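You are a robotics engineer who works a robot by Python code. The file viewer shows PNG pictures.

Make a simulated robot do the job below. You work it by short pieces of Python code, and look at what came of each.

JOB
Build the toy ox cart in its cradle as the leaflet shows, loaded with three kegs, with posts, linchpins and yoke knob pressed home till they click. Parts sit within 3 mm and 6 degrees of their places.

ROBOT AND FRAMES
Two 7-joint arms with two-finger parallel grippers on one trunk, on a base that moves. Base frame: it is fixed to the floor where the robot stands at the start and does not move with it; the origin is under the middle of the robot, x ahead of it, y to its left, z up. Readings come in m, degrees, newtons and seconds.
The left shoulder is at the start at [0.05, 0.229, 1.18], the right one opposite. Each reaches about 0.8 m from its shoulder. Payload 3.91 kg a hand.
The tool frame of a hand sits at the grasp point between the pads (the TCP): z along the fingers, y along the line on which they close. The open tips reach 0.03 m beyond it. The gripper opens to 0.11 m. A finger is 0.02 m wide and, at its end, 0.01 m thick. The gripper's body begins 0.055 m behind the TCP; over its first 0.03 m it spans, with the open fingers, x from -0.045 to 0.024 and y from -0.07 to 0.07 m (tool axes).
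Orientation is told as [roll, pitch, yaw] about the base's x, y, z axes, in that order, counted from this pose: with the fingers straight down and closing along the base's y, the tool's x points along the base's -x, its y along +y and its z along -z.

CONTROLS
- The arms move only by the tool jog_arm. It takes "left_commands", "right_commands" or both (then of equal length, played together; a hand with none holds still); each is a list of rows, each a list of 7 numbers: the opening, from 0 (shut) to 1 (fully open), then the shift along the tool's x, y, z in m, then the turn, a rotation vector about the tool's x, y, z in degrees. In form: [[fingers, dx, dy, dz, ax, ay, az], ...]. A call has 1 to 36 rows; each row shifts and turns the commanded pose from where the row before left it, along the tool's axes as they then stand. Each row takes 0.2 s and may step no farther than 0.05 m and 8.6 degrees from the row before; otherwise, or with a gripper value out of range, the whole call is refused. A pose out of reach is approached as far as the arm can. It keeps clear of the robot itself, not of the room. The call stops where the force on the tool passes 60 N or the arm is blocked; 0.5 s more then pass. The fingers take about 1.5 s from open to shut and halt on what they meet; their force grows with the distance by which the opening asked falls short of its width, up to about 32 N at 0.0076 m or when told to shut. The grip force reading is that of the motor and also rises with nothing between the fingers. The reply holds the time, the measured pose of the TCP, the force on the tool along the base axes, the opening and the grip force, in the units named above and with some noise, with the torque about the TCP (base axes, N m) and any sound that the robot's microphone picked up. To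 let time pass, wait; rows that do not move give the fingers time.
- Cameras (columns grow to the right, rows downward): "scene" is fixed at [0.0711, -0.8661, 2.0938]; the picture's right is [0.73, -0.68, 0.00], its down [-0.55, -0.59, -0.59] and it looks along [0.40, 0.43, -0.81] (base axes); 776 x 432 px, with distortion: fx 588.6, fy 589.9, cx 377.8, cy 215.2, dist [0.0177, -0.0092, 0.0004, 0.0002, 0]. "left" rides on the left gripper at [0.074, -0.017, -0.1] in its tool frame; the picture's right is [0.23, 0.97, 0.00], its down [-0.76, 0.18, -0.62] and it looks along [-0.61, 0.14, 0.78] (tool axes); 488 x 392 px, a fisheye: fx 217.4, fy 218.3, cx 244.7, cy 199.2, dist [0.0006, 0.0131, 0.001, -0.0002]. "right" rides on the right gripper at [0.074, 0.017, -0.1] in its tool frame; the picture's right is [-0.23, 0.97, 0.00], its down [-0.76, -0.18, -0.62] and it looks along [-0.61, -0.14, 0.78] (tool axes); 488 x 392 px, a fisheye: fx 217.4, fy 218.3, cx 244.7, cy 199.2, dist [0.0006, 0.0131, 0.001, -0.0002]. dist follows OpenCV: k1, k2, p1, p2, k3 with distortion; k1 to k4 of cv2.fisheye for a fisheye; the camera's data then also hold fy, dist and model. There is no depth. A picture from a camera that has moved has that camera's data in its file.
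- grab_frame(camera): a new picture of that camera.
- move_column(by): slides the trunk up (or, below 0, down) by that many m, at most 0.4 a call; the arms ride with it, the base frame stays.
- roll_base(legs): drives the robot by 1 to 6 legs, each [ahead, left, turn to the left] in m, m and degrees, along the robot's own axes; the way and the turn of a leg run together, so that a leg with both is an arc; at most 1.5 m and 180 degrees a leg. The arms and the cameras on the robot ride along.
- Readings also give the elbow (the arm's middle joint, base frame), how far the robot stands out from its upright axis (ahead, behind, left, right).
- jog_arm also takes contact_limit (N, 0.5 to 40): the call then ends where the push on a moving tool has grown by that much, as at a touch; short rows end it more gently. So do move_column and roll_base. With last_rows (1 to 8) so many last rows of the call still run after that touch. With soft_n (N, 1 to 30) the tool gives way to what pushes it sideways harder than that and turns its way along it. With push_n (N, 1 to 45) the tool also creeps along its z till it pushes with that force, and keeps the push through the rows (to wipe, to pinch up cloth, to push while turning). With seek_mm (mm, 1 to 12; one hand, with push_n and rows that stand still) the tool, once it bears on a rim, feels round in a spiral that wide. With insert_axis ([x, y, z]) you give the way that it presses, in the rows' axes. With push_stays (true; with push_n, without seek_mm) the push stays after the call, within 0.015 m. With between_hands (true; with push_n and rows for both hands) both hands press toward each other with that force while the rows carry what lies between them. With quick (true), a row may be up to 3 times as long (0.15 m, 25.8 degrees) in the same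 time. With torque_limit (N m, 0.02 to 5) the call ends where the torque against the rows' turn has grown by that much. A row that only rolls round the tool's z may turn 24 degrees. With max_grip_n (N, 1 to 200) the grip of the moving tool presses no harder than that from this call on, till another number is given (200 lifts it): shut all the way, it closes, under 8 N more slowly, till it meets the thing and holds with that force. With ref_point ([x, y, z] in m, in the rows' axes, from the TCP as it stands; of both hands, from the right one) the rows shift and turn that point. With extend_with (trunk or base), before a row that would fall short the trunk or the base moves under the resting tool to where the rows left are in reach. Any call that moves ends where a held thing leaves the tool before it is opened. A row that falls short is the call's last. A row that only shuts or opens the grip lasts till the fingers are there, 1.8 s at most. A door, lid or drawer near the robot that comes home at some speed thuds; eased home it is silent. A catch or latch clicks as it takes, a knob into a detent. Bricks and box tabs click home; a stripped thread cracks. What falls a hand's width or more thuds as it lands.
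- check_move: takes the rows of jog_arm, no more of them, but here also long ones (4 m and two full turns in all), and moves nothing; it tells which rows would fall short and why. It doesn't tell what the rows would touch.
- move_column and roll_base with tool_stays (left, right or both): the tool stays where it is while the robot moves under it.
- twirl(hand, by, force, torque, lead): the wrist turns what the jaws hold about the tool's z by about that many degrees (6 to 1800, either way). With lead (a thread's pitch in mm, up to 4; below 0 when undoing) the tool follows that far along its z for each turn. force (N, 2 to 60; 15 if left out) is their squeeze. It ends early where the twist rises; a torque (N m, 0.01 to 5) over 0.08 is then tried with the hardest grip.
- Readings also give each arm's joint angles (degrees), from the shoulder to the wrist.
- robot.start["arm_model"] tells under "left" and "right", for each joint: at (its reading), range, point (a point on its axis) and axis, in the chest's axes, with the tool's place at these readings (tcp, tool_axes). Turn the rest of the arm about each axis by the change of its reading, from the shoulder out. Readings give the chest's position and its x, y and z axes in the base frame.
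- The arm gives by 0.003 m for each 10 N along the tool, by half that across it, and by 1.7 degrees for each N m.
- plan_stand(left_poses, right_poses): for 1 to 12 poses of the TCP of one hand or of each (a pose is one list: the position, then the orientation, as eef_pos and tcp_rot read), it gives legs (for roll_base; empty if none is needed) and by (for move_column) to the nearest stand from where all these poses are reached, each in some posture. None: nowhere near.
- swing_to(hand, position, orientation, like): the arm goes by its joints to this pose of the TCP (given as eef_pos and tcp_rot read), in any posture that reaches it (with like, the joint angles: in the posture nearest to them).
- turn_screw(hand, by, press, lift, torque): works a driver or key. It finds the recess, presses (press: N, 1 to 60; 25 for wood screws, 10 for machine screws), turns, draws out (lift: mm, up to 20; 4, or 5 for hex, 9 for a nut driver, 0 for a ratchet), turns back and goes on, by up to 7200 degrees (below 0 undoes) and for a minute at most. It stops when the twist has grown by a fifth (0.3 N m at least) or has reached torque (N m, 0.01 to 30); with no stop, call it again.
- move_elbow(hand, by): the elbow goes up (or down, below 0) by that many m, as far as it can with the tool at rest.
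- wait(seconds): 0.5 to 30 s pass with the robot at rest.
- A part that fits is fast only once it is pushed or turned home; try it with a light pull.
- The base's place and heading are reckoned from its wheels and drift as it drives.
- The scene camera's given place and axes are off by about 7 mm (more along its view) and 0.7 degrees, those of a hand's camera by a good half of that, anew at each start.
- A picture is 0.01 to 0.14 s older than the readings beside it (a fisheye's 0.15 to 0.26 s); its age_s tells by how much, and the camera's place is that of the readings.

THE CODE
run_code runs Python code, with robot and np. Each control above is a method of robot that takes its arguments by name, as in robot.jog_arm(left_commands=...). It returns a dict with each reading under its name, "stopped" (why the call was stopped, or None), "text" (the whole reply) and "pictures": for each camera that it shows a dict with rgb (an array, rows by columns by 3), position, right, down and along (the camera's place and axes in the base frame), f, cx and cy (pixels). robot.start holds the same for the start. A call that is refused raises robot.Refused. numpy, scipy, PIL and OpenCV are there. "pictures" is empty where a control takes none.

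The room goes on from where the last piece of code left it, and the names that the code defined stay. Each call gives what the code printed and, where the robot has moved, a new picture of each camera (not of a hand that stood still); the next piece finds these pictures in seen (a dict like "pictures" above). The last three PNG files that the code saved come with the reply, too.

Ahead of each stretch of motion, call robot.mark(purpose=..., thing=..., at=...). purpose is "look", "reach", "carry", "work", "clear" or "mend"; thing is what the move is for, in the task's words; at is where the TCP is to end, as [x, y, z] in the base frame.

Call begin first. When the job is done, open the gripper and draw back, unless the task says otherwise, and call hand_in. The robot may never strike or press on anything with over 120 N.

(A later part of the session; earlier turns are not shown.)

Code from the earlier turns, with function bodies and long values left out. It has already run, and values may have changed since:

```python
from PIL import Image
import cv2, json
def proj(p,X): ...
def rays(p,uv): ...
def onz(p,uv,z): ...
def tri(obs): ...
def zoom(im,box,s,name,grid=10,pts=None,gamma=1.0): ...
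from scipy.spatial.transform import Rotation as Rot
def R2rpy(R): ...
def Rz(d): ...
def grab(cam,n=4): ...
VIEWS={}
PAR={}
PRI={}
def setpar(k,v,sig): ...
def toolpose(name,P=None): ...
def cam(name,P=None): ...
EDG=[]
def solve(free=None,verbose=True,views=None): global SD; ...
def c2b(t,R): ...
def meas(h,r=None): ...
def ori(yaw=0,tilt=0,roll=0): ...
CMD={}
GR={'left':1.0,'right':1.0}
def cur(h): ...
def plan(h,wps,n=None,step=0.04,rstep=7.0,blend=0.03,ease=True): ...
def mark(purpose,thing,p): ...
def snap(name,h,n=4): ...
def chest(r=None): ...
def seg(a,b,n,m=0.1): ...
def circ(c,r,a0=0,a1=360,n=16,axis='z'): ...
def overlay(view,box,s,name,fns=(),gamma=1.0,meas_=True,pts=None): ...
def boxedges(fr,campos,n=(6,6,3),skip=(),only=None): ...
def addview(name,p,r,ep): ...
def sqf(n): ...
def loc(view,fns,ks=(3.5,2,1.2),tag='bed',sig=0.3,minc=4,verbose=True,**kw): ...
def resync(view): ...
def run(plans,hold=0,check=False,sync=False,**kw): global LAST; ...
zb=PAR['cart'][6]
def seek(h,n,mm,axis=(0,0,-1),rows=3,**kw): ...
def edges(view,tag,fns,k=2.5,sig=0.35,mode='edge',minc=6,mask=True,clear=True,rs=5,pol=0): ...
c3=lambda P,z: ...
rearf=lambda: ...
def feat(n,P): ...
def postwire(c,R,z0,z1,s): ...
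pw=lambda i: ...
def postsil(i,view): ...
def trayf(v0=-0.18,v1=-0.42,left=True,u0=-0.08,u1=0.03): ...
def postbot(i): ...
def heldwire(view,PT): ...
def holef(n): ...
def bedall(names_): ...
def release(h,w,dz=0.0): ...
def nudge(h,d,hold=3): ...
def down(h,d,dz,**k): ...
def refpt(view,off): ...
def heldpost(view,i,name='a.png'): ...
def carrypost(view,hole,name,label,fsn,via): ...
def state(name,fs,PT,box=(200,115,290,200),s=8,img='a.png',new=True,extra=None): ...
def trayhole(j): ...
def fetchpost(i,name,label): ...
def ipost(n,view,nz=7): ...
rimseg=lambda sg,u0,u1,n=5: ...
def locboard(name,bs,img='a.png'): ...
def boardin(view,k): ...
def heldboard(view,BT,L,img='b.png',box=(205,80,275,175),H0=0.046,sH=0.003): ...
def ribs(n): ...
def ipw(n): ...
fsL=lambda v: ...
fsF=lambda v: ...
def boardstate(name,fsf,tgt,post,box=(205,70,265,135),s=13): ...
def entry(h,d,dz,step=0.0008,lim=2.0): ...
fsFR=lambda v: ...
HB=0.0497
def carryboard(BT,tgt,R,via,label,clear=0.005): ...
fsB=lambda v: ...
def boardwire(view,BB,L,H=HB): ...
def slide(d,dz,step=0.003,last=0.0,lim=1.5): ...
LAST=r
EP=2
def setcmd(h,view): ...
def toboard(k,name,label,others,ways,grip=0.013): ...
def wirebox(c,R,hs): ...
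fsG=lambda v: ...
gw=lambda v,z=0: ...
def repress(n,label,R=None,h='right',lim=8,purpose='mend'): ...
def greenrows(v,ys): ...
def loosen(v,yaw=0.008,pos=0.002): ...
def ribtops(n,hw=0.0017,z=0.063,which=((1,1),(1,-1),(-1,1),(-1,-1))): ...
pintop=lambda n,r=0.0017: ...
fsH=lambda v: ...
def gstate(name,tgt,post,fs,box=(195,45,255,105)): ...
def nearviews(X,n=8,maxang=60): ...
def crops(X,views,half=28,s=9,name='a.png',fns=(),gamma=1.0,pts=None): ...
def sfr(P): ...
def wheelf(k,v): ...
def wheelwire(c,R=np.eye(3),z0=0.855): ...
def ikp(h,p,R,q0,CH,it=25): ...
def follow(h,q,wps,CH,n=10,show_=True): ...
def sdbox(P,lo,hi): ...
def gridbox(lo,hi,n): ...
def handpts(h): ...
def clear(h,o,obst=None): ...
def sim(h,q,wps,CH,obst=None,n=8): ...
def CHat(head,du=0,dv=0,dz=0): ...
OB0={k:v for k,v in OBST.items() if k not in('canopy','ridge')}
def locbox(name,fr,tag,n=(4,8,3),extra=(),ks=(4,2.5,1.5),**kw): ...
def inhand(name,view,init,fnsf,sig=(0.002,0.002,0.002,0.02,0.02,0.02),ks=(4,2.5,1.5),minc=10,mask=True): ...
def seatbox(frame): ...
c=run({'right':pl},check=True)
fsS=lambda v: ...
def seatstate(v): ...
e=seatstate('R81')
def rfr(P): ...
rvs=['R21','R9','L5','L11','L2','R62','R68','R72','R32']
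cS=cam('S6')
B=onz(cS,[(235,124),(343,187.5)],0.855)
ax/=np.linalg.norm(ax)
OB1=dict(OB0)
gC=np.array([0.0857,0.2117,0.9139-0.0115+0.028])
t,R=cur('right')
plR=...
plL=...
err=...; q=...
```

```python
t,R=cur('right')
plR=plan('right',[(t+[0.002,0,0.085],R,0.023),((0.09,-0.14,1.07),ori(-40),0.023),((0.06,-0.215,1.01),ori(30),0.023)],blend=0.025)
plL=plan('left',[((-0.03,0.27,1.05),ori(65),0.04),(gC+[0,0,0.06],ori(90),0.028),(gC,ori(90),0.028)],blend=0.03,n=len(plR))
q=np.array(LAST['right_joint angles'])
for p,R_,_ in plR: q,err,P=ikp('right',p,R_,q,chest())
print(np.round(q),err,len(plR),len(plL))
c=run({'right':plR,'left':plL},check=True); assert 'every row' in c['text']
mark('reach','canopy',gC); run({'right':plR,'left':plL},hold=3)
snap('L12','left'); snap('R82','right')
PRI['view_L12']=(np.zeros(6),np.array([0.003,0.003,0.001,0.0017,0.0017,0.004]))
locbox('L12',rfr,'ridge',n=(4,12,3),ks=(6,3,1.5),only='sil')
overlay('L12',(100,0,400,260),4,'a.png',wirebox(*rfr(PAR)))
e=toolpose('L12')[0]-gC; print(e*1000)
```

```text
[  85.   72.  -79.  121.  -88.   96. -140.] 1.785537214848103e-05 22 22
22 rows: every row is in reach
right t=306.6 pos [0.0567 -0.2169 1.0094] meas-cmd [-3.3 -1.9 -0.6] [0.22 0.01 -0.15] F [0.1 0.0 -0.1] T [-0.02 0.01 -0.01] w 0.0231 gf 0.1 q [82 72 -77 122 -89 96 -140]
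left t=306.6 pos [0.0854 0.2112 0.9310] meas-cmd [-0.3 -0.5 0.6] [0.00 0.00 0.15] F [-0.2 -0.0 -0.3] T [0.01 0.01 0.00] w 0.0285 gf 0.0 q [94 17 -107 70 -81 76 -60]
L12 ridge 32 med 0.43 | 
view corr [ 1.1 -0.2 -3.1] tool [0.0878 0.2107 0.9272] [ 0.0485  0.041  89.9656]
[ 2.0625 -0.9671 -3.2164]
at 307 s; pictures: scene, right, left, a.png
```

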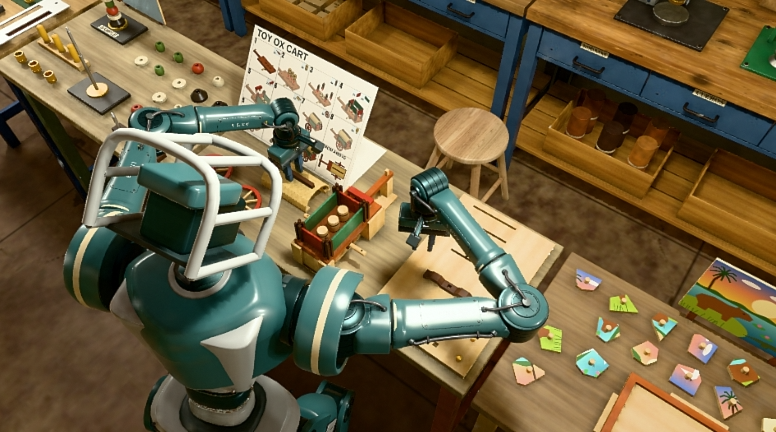

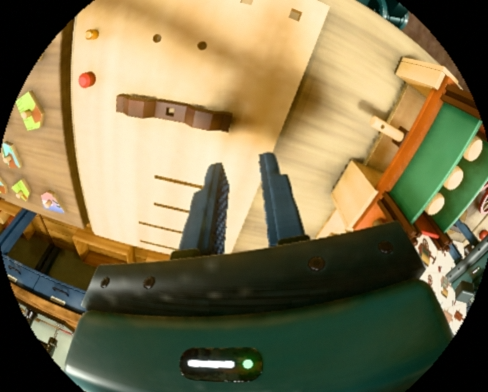

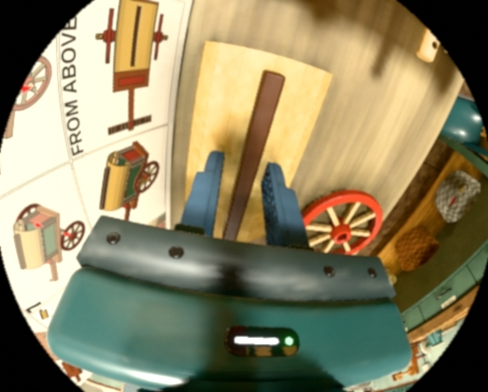

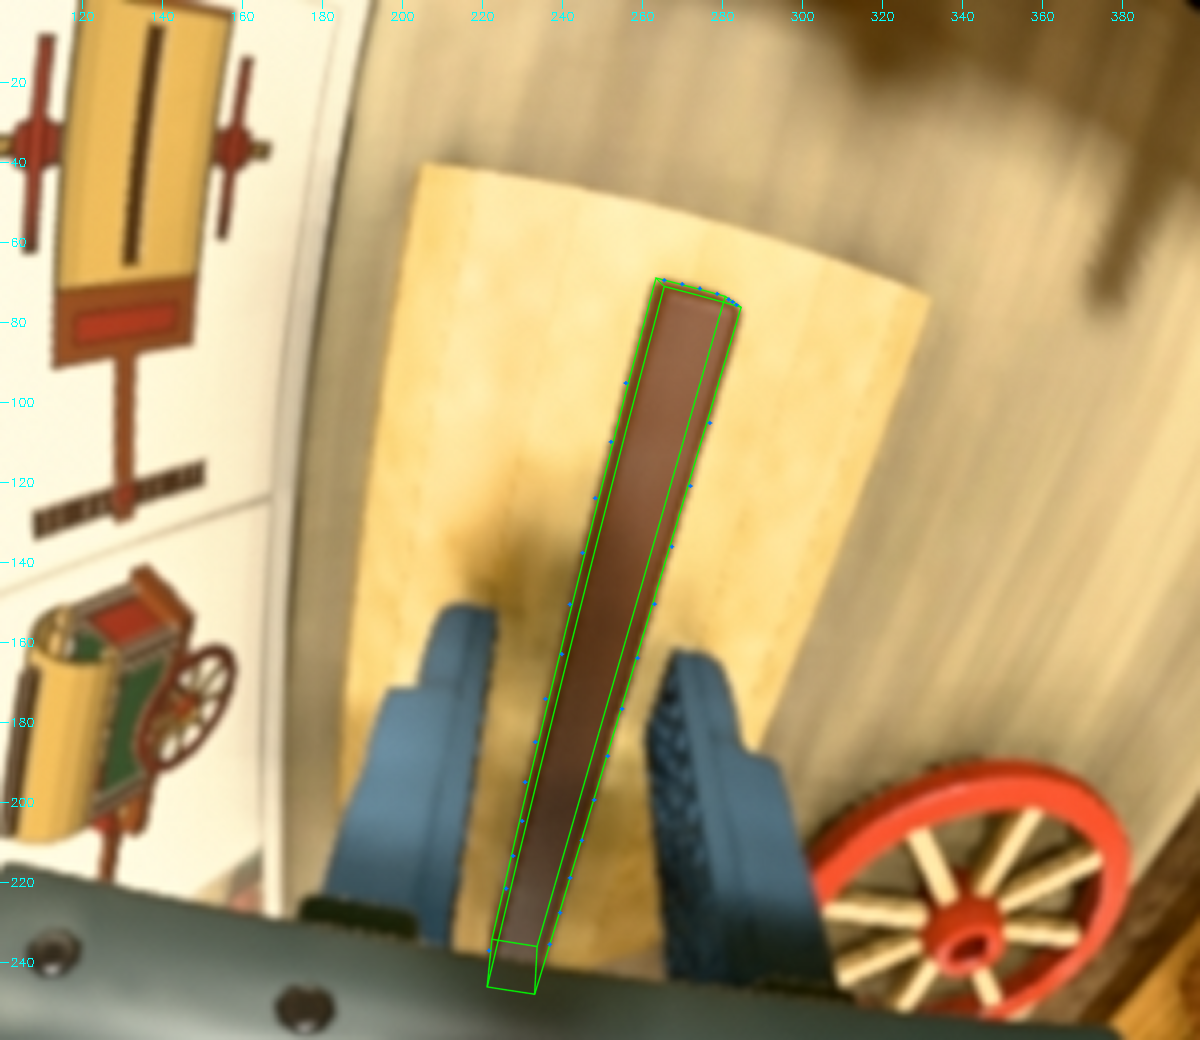

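```python
def rectify(view,O,ex,ey,W,H,res=0.0003):
    xs,ys=np.meshgrid(np.arange(0,W,res),np.arange(0,H,res)); X=np.array(O)+xs[...,None]*ex+ys[...,None]*ey
    uv=proj(cam(view),X.reshape(-1,3)).reshape(*xs.shape,2).astype(np.float32)
    return cv2.remap(VIEWS[view]['p']['rgb'],uv[...,0],uv[...,1],cv2.INTER_CUBIC)
up=np.array([np.sin(np.radians(31)),0,np.cos(np.radians(31))])
p=grab('left',12); VIEWS['L12']['p']['rgb']=p['rgb']
im=rectify('L12',np.array([0.159,0.42,0.855])+up*0.19,np.array([0,-1,0.]),-up,0.33,0.2,res=0.00022); Image.fromarray(im).save('a.png')
```

```text
at 307 s; pictures: a.png
```

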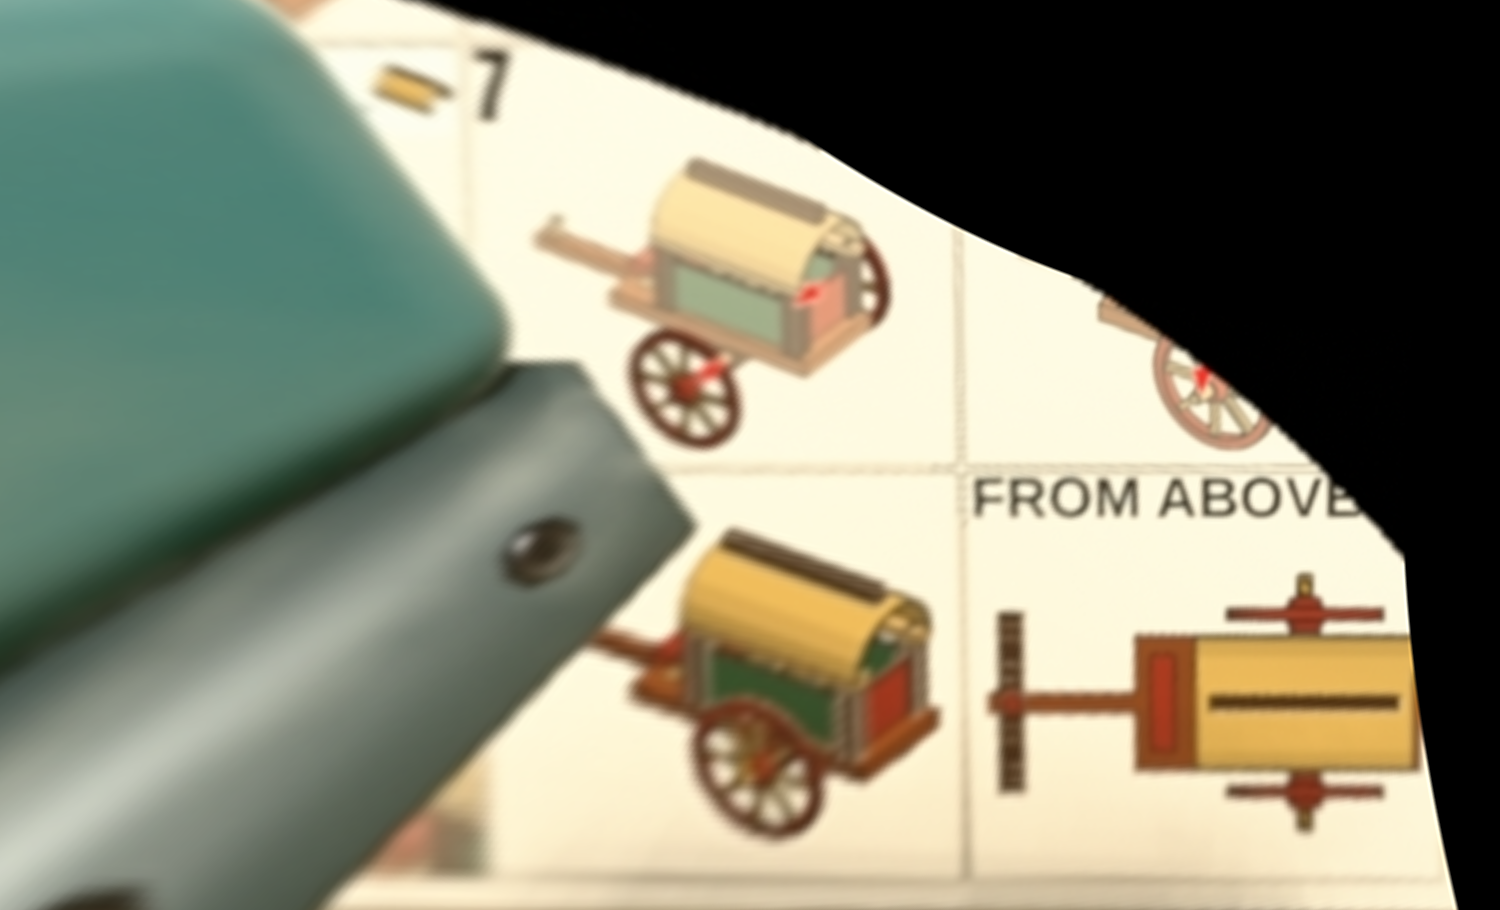

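```python
PAR['view_L12'][:]=0; PRI['view_L12']=(np.zeros(6),np.array([0.003,0.003,0.0006,0.0017,0.0017,0.004]))
setpar('rdim',PAR['rdim'],[0.001,0.0005,0.0005])
for kk in (4,2,1.5):
    edges('L12','ridge',boxedges(rfr,cam('L12')['position'],(4,12,3),only='sil'),k=kk,sig=0.4,minc=10); solve(free=['view_L12','rdim'],views=['L12'],verbose=kk==1.5)
e=toolpose('L12')[0]-gC; print(e*1000)
X=[0.0857-0.051,0.2117-0.079,0.855]
crops(X,['R72','R21','L5','L11'],half=16,s=11,name='a.png',pts=[X],gamma=1.3)
crops(X,['L12','R68','R76','R62'],half=16,s=11,name='b.png',pts=[X],gamma=1.3)
X=[0.0857+0.043,0.2117-0.07,0.86]
crops(X,['R72','R80','R76','R62'],half=16,s=11,name='c.png',pts=[X],gamma=1.3)
```

```text
cost 10.5 n 42
view_L12 [ 1.5 -0.4 -0.2] [ 0.01 -0.   -0.12] sd [0.1 0.3 0.6]
rdim [0.0111 0.1381 0.0138] sd [0.1 0.5 0.5]
[ 2.4179 -1.2275 -0.3514]
R72 339 88 | R21 304 61 | L5 310 96 | L11 59 122 | 
L12 313 58 | R68 304 111 | R76 361 106 | R62 292 96 | 
R72 344 139 | R80 217 0 | R76 362 165 | R62 302 149 |
at 307 s; pictures: a.png, b.png, c.png
```

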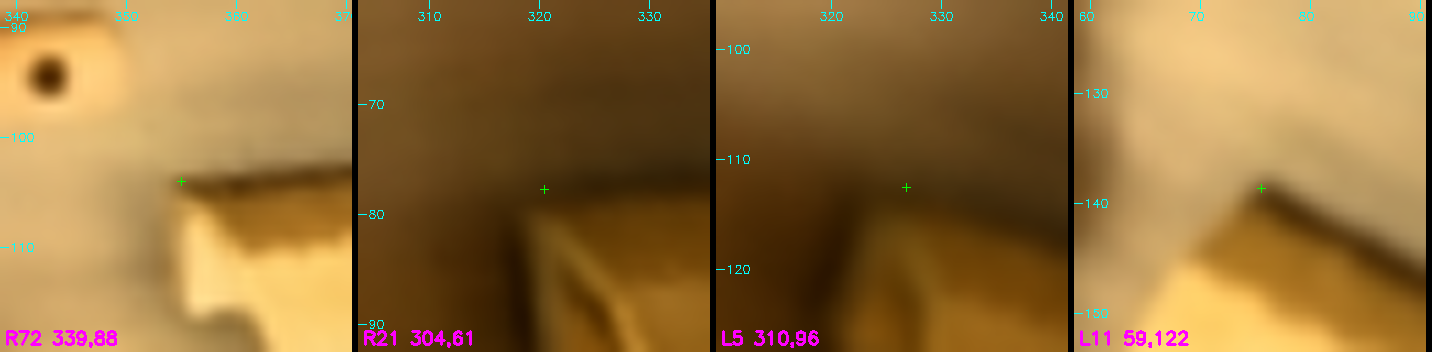

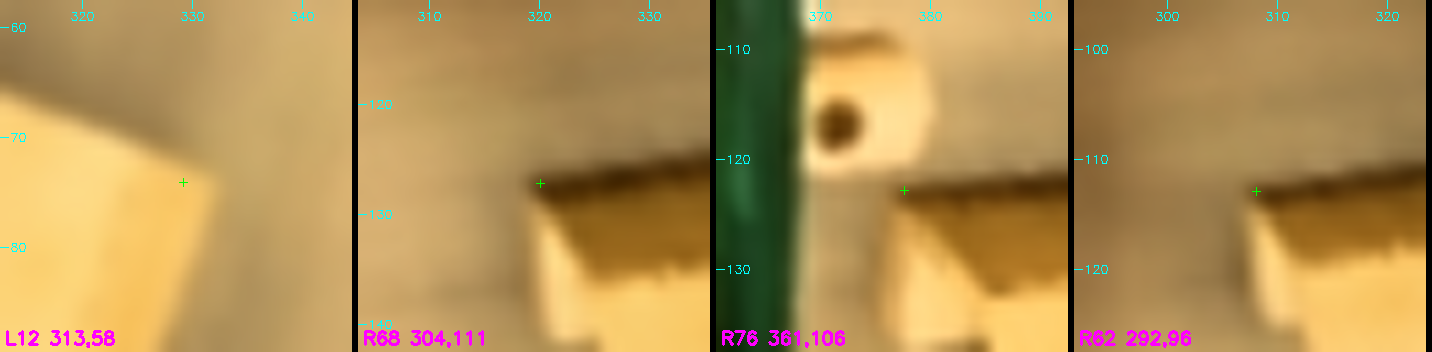

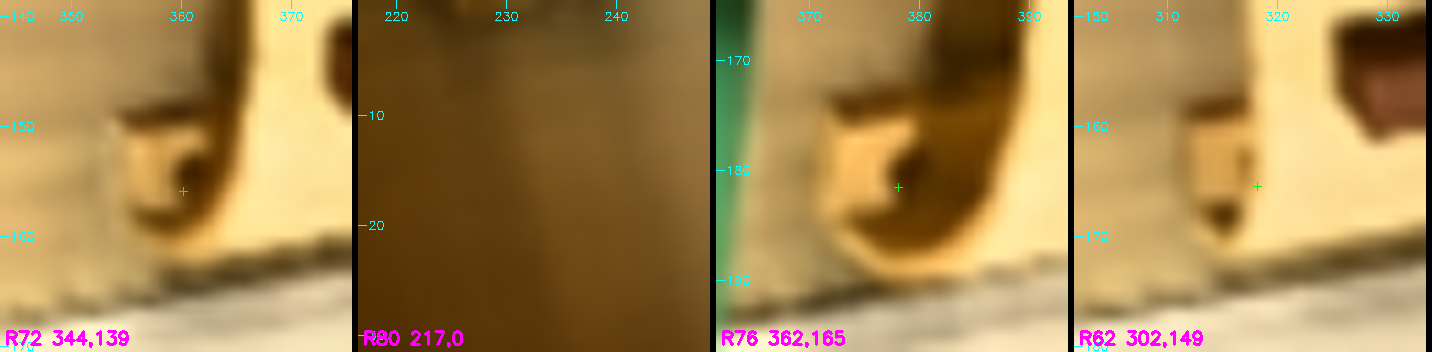

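```python
print(tri([(cam(v),uv) for v,uv in {'R72':(354.3,104.0),'R21':(318.8,79.3),'L5':(323.5,114.3),'L11':(75.8,138.3),'R68':(319,127),'R76':(376.5,123.2),'R62':(307,113.2)}.items()]))
print('hole',tri([(cam(v),uv) for v,uv in {'R72':(361,155),'R76':(379.3,180.3),'S6':(323.3,187.6)}.items()]))
for z in (0.848,0.852,0.856,0.86,0.87): print(z,onz(cam('L12'),[(332.2,73.7),(205,40.3)],z))
# table height from a knot-free cue: cradle base corner seen in R80,R81
crops([0.24,0.03,0.855],['R80','R81','S6','R72'],half=30,s=6,name='a.png',pts=[[0.24,0.03,0.855]])
```

```text
(array([0.0363, 0.1318, 0.8521]), [array([-0.5,  0.6]), array([ 0.2, -0.4]), array([ 1.4, -1.4]), array([0.1, 0.2]), array([-0.2,  0.7]), array([-0.6,  0.1]), array([0.2, 0.3])])
hole (array([0.1243, 0.1418, 0.8632]), [array([ 0.1, -0.4]), array([0.2, 0.1]), array([ 0.3, -0. ])])
0.848 [[0.0295 0.1313 0.848 ]
 [0.1372 0.1317 0.848 ]]
0.852 [[0.0311 0.1314 0.852 ]
 [0.1364 0.1318 0.852 ]]
0.856 [[0.0327 0.1315 0.856 ]
 [0.1357 0.1319 0.856 ]]
0.86 [[0.0343 0.1315 0.86  ]
 [0.135  0.1319 0.86  ]]
0.87 [[0.0383 0.1317 0.87  ]
 [0.1332 0.1321 0.87  ]]
R80 323 45 | R81 331 48 | S6 352 152 | R72 274 182 |
at 307 s; pictures: a.png
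```

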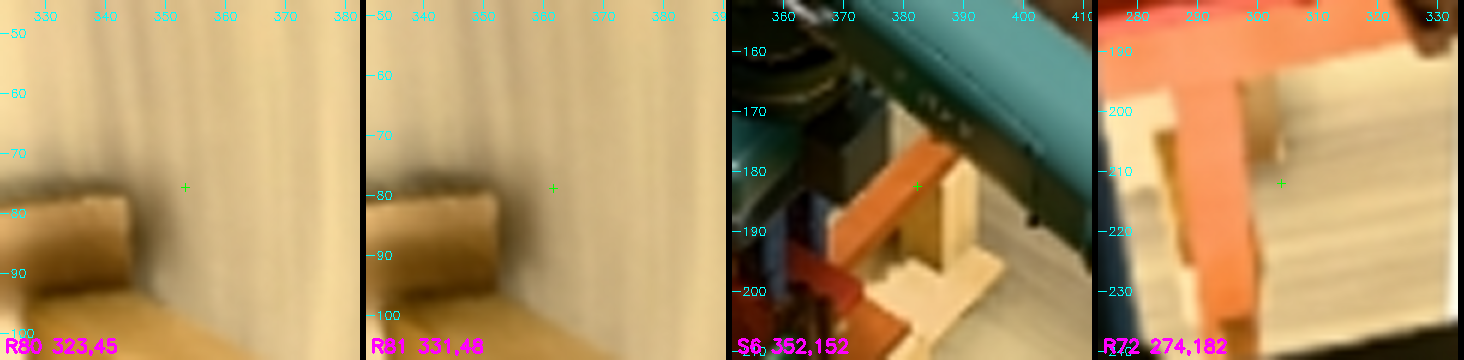

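```python
resync('L12'); t,R=cur('left'); t=t-e*[0.85,0.7,0]
run({'left':[(t,R,GR['left']),(t,R,0.02/0.11),(t,R,0.0)]},hold=2,max_grip_n=25)
snap('L13','left')
def ridgebox(frame):
    def fr(P):
        t,R=frame(P); w,l,th=P['rdim']; return t+R@[0,0,th/2],R,np.array([l,w,th])/2
    return fr
t_,R_=toolpose('L13'); o=R_.T@(np.r_[PAR['ridge'][:3]]-t_); print(o)
frC=inhand('h_can','L13',[o[0],0,0.0162,0,0,0],lambda f:boxedges(ridgebox(f),cam('L13')['position'],(14,5,0),only='sil'),sig=(0.003,0.0005,0.0007,0.005,0.005,0.02))
def canwire(frame):
    t,R=frame(PAR); out=[]
    for sx in (1,-1):
        for sy in (1,-1): out.append(circ([sx*0.0678,sy*0.0409,0.063],0.004,-5,365,16)@R.T+t)
    a=np.radians(np.linspace(0,180,20)); out.append(np.c_[0*a+0.080,0.0515*np.cos(a),0.063-0.0495*np.sin(a)]@R.T+t)
    return out+wirebox(*ridgebox(frame)(PAR))
overlay('L13',(150,10,370,250),4.5,'a.png',canwire(frC));
```

```text
left t=308.1 pos [0.0839 0.2126 0.9299] meas-cmd [-2.1 1.3 -0.1] [0.00 0.00 0.25] F [0.2 -0.0 -0.1] T [-0.01 -0.04 -0.04] w 0.0114 gf 20.9 q [94 18 -107 71 -81 76 -59]
[ 0.0005 -0.0017  0.0157]
L13 h_can 20 med 0.13 | 
h_can [ 1.   0.4 15.8] [0.09 0.05 0.02] sd [0.1 0.1 0.6] [0.27 0.28 0.13]
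at 308 s; pictures: scene, left, a.png
```

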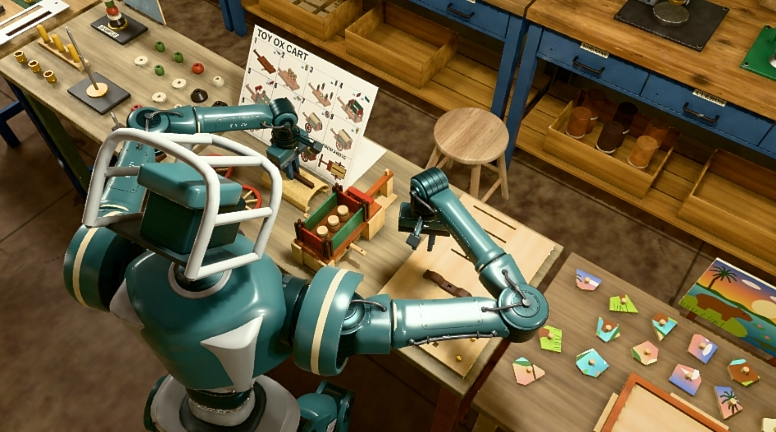

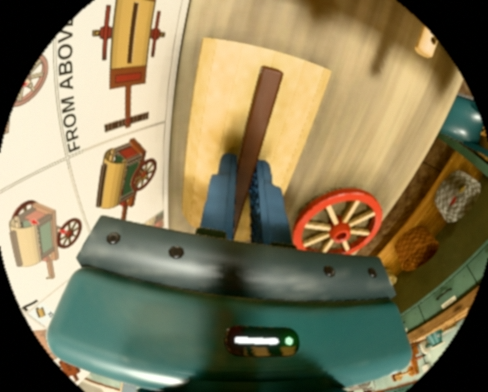

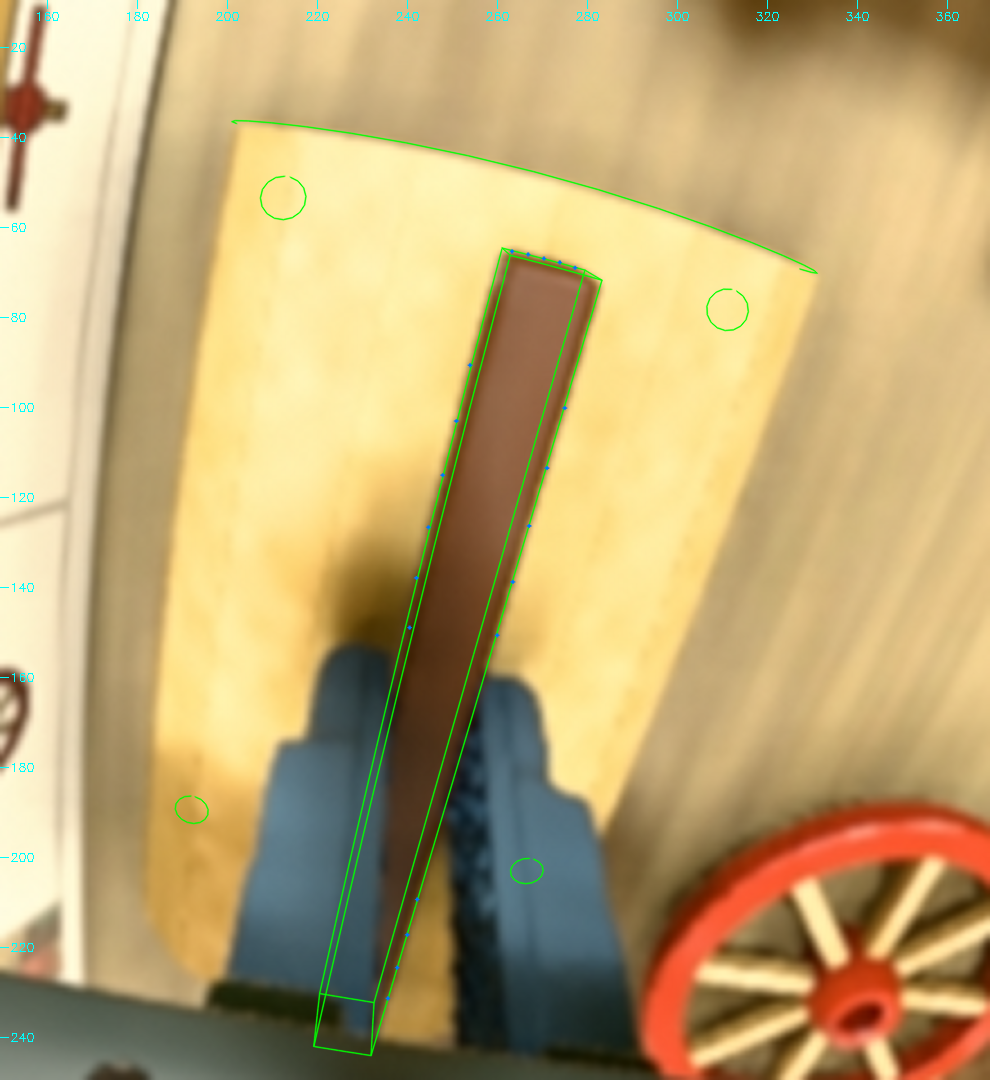

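```python
setcmd('left','L13'); CMD['left']=(CMD['left'][0],c2b(np.zeros(3),ori(90))[1])
t,R=cur('left'); tp=np.array([0.001,-0.0004,1.099])
pl=plan('left',[(t+[-0.005,0,0.13],ori(85)),((0.04,0.13,1.125),ori(40)),(tp+[0,0,0.025],ori(0)),(tp,ori(0))],blend=0.025)
c=run({'left':pl},check=True); assert 'every row' in c['text']
mark('carry','canopy',tp-[0,0,0.02]); run({'left':pl},hold=4)
snap('L14','left'); snap('R83','right'); addview('S7',grab('scene'),None,EP)
zoom(VIEWS['L14']['p'],(120,0,400,260),4.2,'a.png',20,gamma=0.8)
zoom(VIEWS['R83']['p'],(340,40,488,300),4,'b.png',20,gamma=0.8);
```

```text
19 rows: every row is in reach
left t=312.8 pos [0.0007 0.0006 1.1002] meas-cmd [-0.3 1.0 1.2] [0.00 -0.20 0.15] F [-0.2 -0.1 -0.8] T [-0.01 -0.02 -0.01] w 0.0114 gf 20.5 q [108 1 -90 85 -72 92 -117]
at 313 s; pictures: scene, left, a.png, b.png
```

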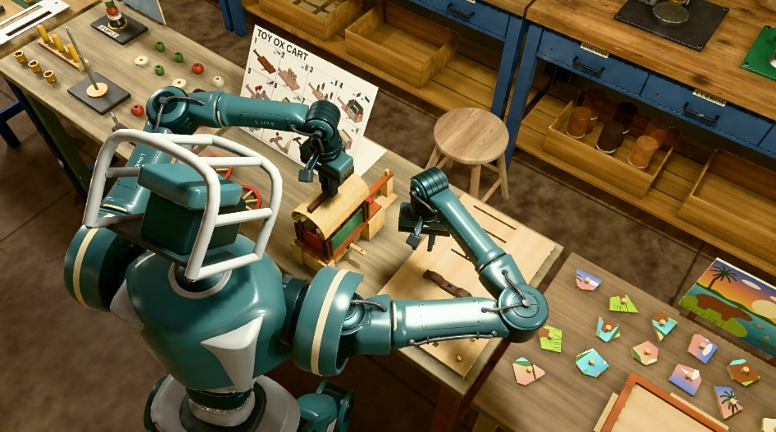

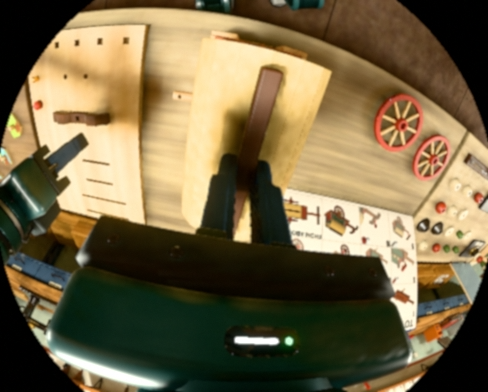

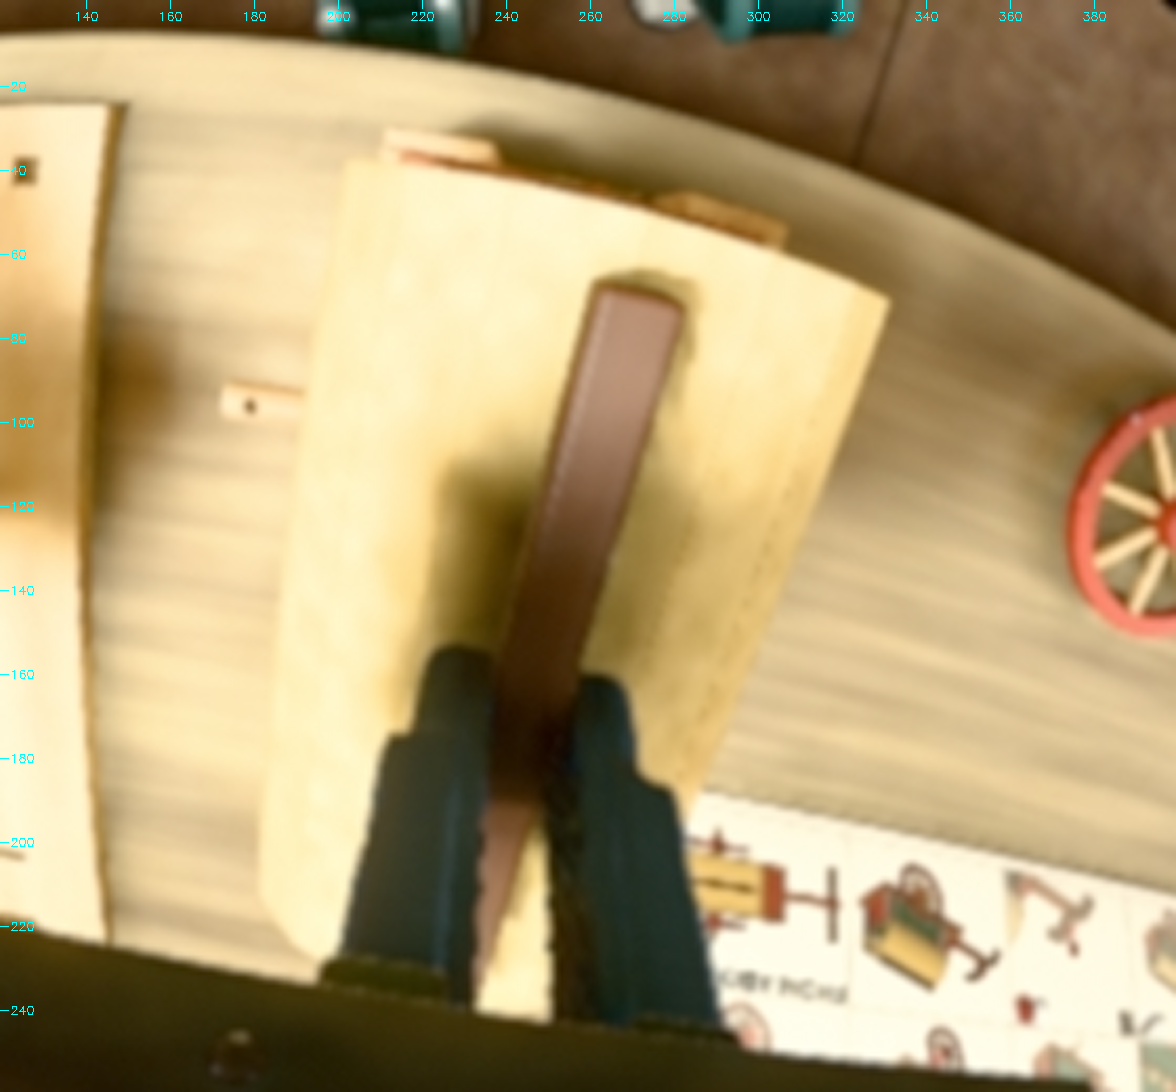

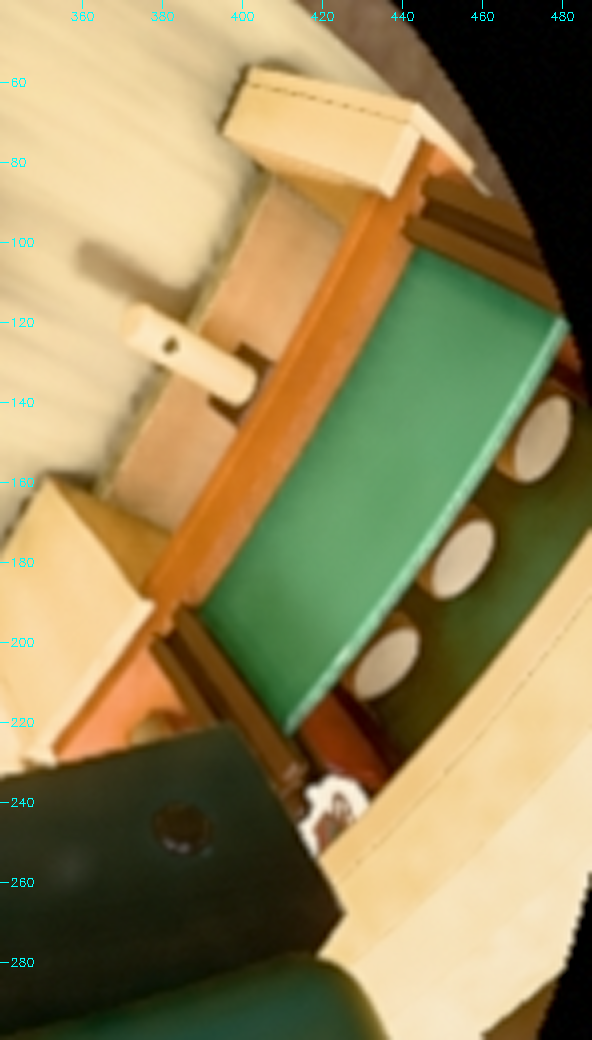

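```python
def axlef(sg,view,v0=0.07,v1=0.092,r=0.005,zc_=0.9135,n=6):
    cp=cam(view)['position']; d=np.array([0-cp[0],0,zc_-cp[2]]); D=np.linalg.norm(d); d/=D; nrm=np.array([d[2],0,-d[0]])
    return [lambda P,s=s:seg(np.array([0,sg*v0,zc_])+s*r*nrm,np.array([0,sg*v1,zc_])+s*r*nrm,n,0) for s in (1,-1)]
stat=lambda v:trayf()+sum([trayhole(j) for j in range(4)],[])+wheelf('wh1',v)+wheelf('wh2',v)
loosen('L14',pos=0.003)
loc('L14',stat('L14'),ks=(3,2,1.3),tag='stat',minc=8)
print('static-only tool',toolpose('L14')[0],R2rpy(toolpose('L14')[1]))
overlay('L14',(20,10,220,130),6,'b.png',stat('L14')+holef('axR')+axlef(-1,'L14'))
EDG[:]=[x for x in EDG if not(x[0]=='L14' and x[5]=='stat')]
PRI['view_L14']=(PAR['view_L14'].copy(),np.array([0.002,0.002,0.0003,0.0003,0.0003,0.0003]))
loc('L14',holef('axR'),ks=(2,1.3))
overlay('L14',(160,78,200,112),18,'a.png',holef('axR')+axlef(-1,'L14'))
frC=inhand('h_can','L14',PAR['h_can'].copy(),lambda f:boxedges(ridgebox(f),cam('L14')['position'],(14,5,0),only='sil'),sig=(0.001,0.0005,0.0003,0.003,0.003,0.01),ks=(2,1.3))
def canstate(frC):
    t,R=frC(PAR); b=t+R@[0,0,0.063]; print('canopy base centre mm',np.round((b-[0,0,zb])*1000,1),'rpy',R2rpy(R)); return b-[0,0,zb]
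e=canstate(frC)
```

```text
L14 stat 142 med 0.18 | 
view corr [ 0.6  1.4 -0.2] [ 0.04 -0.07 -0.01] tool [0.0017 0.0019 1.0994]
static-only tool [0.0017 0.0019 1.0994] [ 0.0789 -0.1898  0.0792]
L14 bed 10 med 0.31 | 
view corr [ 0.3  2.5 -0.2] [ 0.04 -0.07 -0.01] tool [0.0014 0.0029 1.0994]
L14 bed 10 med 0.31 | L14 h_can 17 med 0.20 | 
h_can [ 1.   0.4 15.7] [0.18 0.08 0.09] sd [0.1 0.1 0.3] [0.17 0.17 0.13]
canopy base centre mm [ 0.6  3.3 84. ] rpy [-0.0993 -0.1073 -0.0061]
at 313 s; pictures: b.png, a.png
```

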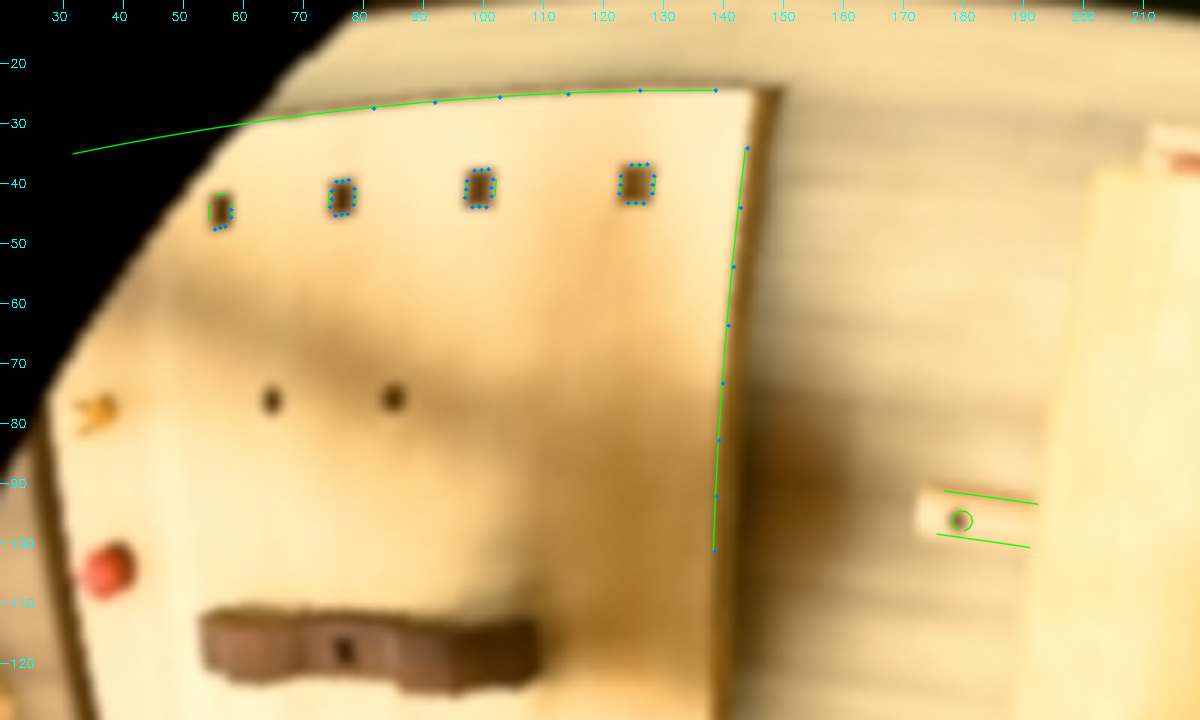

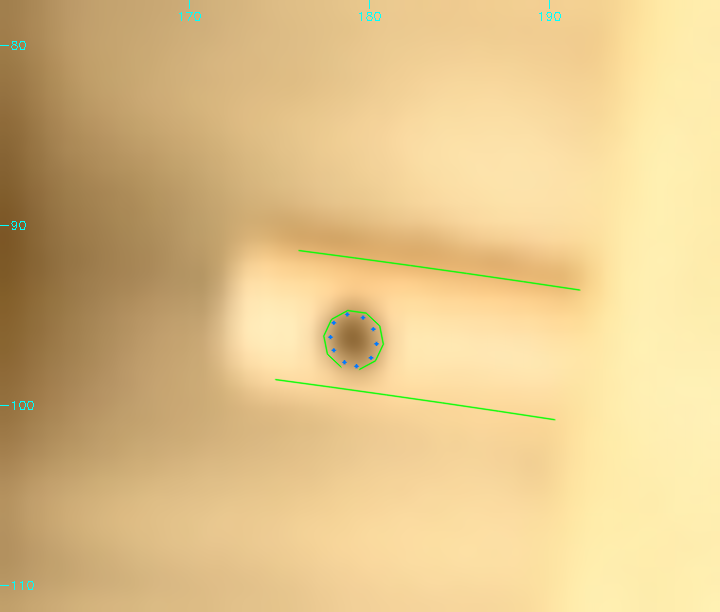

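```python
gb=lambda v:[lambda P:seg([-0.05,-0.0434,zb],[0.05,-0.0434,zb],10,0),lambda P:seg([-0.05,-0.0384,zb+HB],[0.05,-0.0384,zb+HB],10,0),
             lambda P:seg([0.0588,-0.0434,zb+0.005],[0.0588,-0.0434,zb+0.045],6,0),lambda P:seg([-0.0588,-0.0434,zb+0.005],[-0.0588,-0.0434,zb+0.04],6,0)]
loosen('R83',yaw=0.003)
loc('R83',holef('axR')+gb('R83')+trayf()+sum([trayhole(j) for j in range(2)],[])[:0],ks=(3,2,1.3))
def canedges(frC,H=0.063,W=0.0515):
    t,R=frC(PAR); return [seg(t+R@[0.08,-W,H],t+R@[-0.08,-W,H],20,0)]
overlay('R83',(360,100,488,290),6,'a.png',holef('axR')+gb('R83')+ribs('sqFR')+pintop('sqFR',0.0035)+canedges(frC)+axlef(-1,'R83',r=0.0055,zc_=0.913),gamma=0.8)
crops([0,-0.04,1.0],['S7'],half=45,s=10,name='b.png',fns=canedges(frC)+ribs('sqRR')+ribs('sqFR'))
```

```text
R83 bed 44 med 0.25 | 
view corr [1.3 0.9 0.1] [-0.1   0.07 -0.2 ] tool [ 0.058  -0.2155  1.0087]
S7 299 175 |
at 313 s; pictures: a.png, b.png
```

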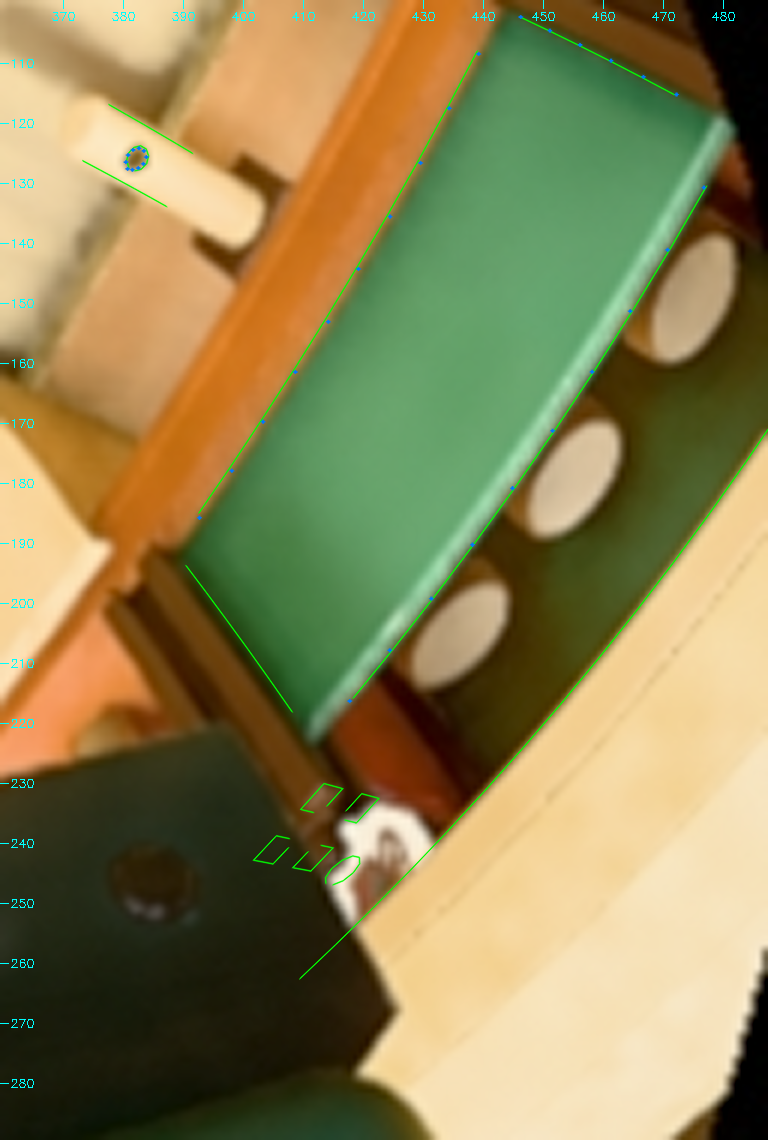

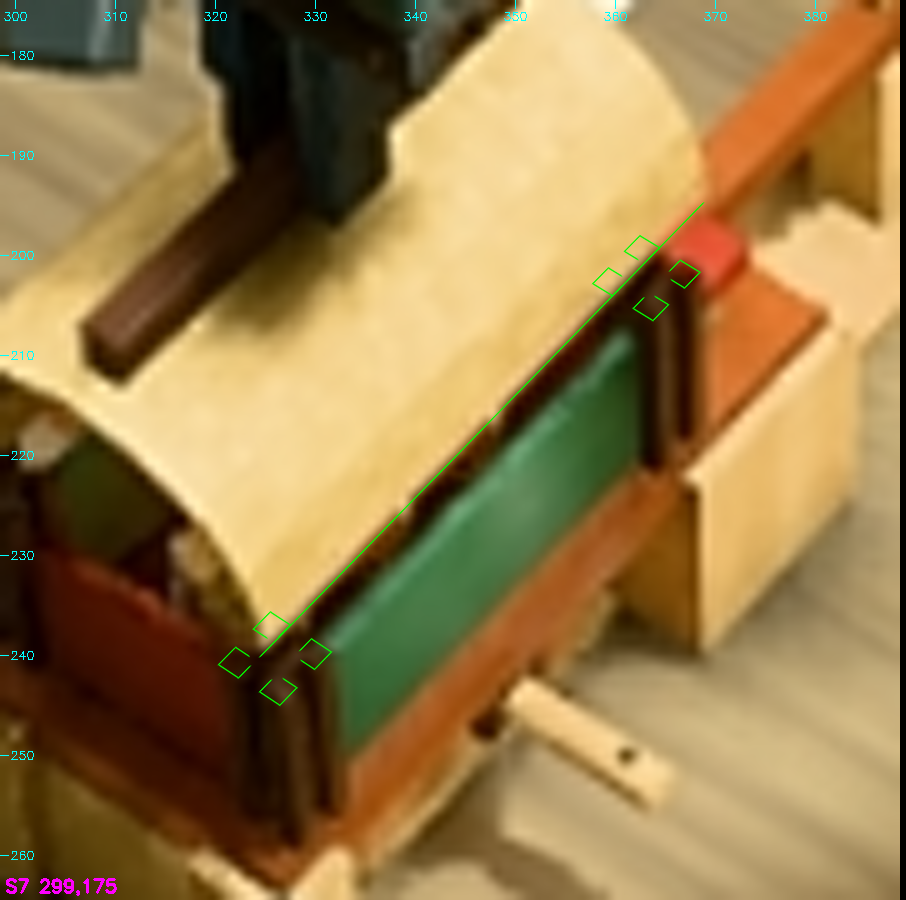

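```python
resync('L14'); t,R=cur('left'); p=t-e*[0.8,0.8,0]; R=Rz(0.1)@R
run({'left':[(p-[0,0,z],R,0.0) for z in (0.001,0.004,0.008,0.011)]},hold=3)
def locL(name):
    snap(name,'left'); loosen(name,pos=0.003)
    loc(name,stat(name),ks=(3,2,1.3),tag='stat',minc=8,verbose=False); ts=toolpose(name)[0]
    EDG[:]=[x for x in EDG if not(x[0]==name and x[5]=='stat')]
    PRI['view_'+name]=(PAR['view_'+name].copy(),np.array([0.002,0.002,0.0003,0.0003,0.0003,0.0003]))
    loc(name,holef('axR'),ks=(2,1.3),verbose=False); print('static',np.round(ts,4),'cart',np.round(toolpose(name)[0],4))
    def frame(P):
        t,R=toolpose(name,P); x=P['h_can']; return t+R@x[:3],R@Rot.from_rotvec(x[3:]).as_matrix()
    resync(name); return frame
frC=locL('L15'); e=canstate(frC)
overlay('L15',(150,10,370,250),4,'a.png',canwire(frC)+holef('axR'));
```

```text
left t=314.3 pos [-0.0006 -0.0021 1.0888] meas-cmd [-1.5 -2.4 0.4] [0.00 -0.20 -0.05] F [-0.4 -0.2 -0.7] T [0.00 0.00 0.01] w 0.0114 gf 20.4 q [108 1 -91 86 -72 91 -116]
static [ 0.0002 -0.0018  1.0884] cart [ 0.0002 -0.001   1.0884]
canopy base centre mm [-0.6 -0.7 72.9] rpy [-0.147  -0.1097 -0.0432]
at 314 s; pictures: scene, left, a.png
```

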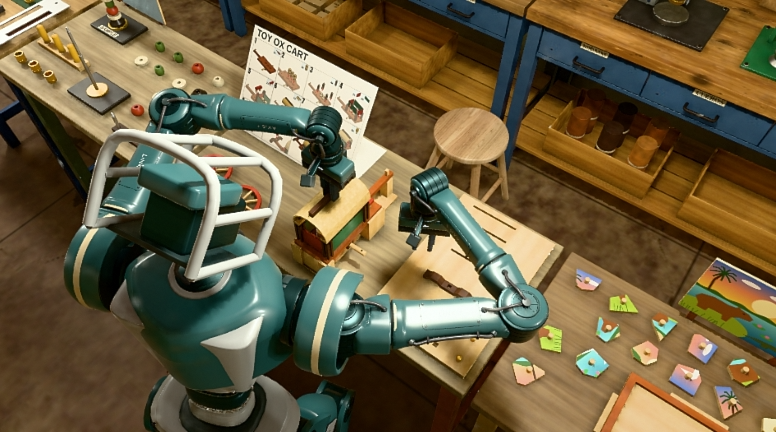

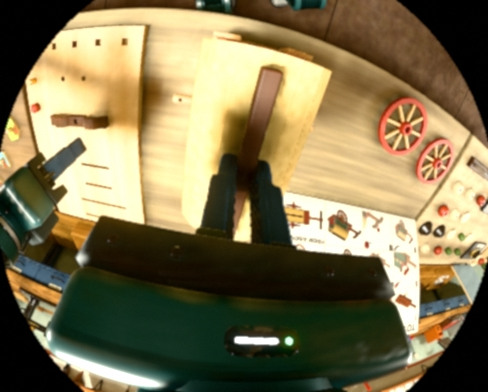

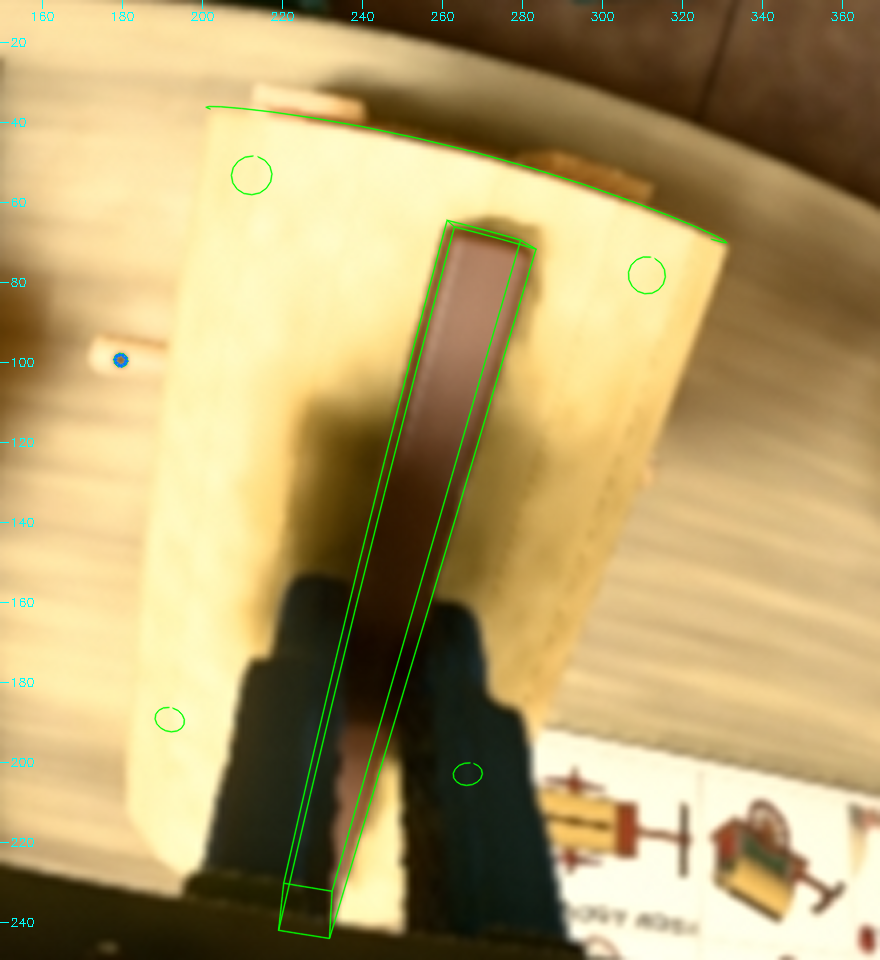

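```python
t,R=cur('left'); p=t+[0.0004,0.0003,0]
run({'left':[(p-[0,0,z],R,0.0) for z in (0.001,0.0022,0.0034,0.0043)]},hold=3)
frC=locL('L16'); e=canstate(frC)
```

```text
left t=315.8 pos [-0.0001 -0.0021 1.0863] meas-cmd [-0.7 -1.4 2.2] [0.20 0.00 -0.05] F [-0.1 0.7 1.3] T [0.15 0.02 -0.01] w 0.0114 gf 21.1 q [107 1 -91 86 -73 90 -116]
   ['heard: pop, pop']
static [ 0.0014 -0.0017  1.0847] cart [ 0.0011 -0.001   1.0847]
canopy base centre mm [ 0.  -0.4 69.3] rpy [ 0.0793  0.0679 -0.0464]
at 316 s; pictures: scene, left
```

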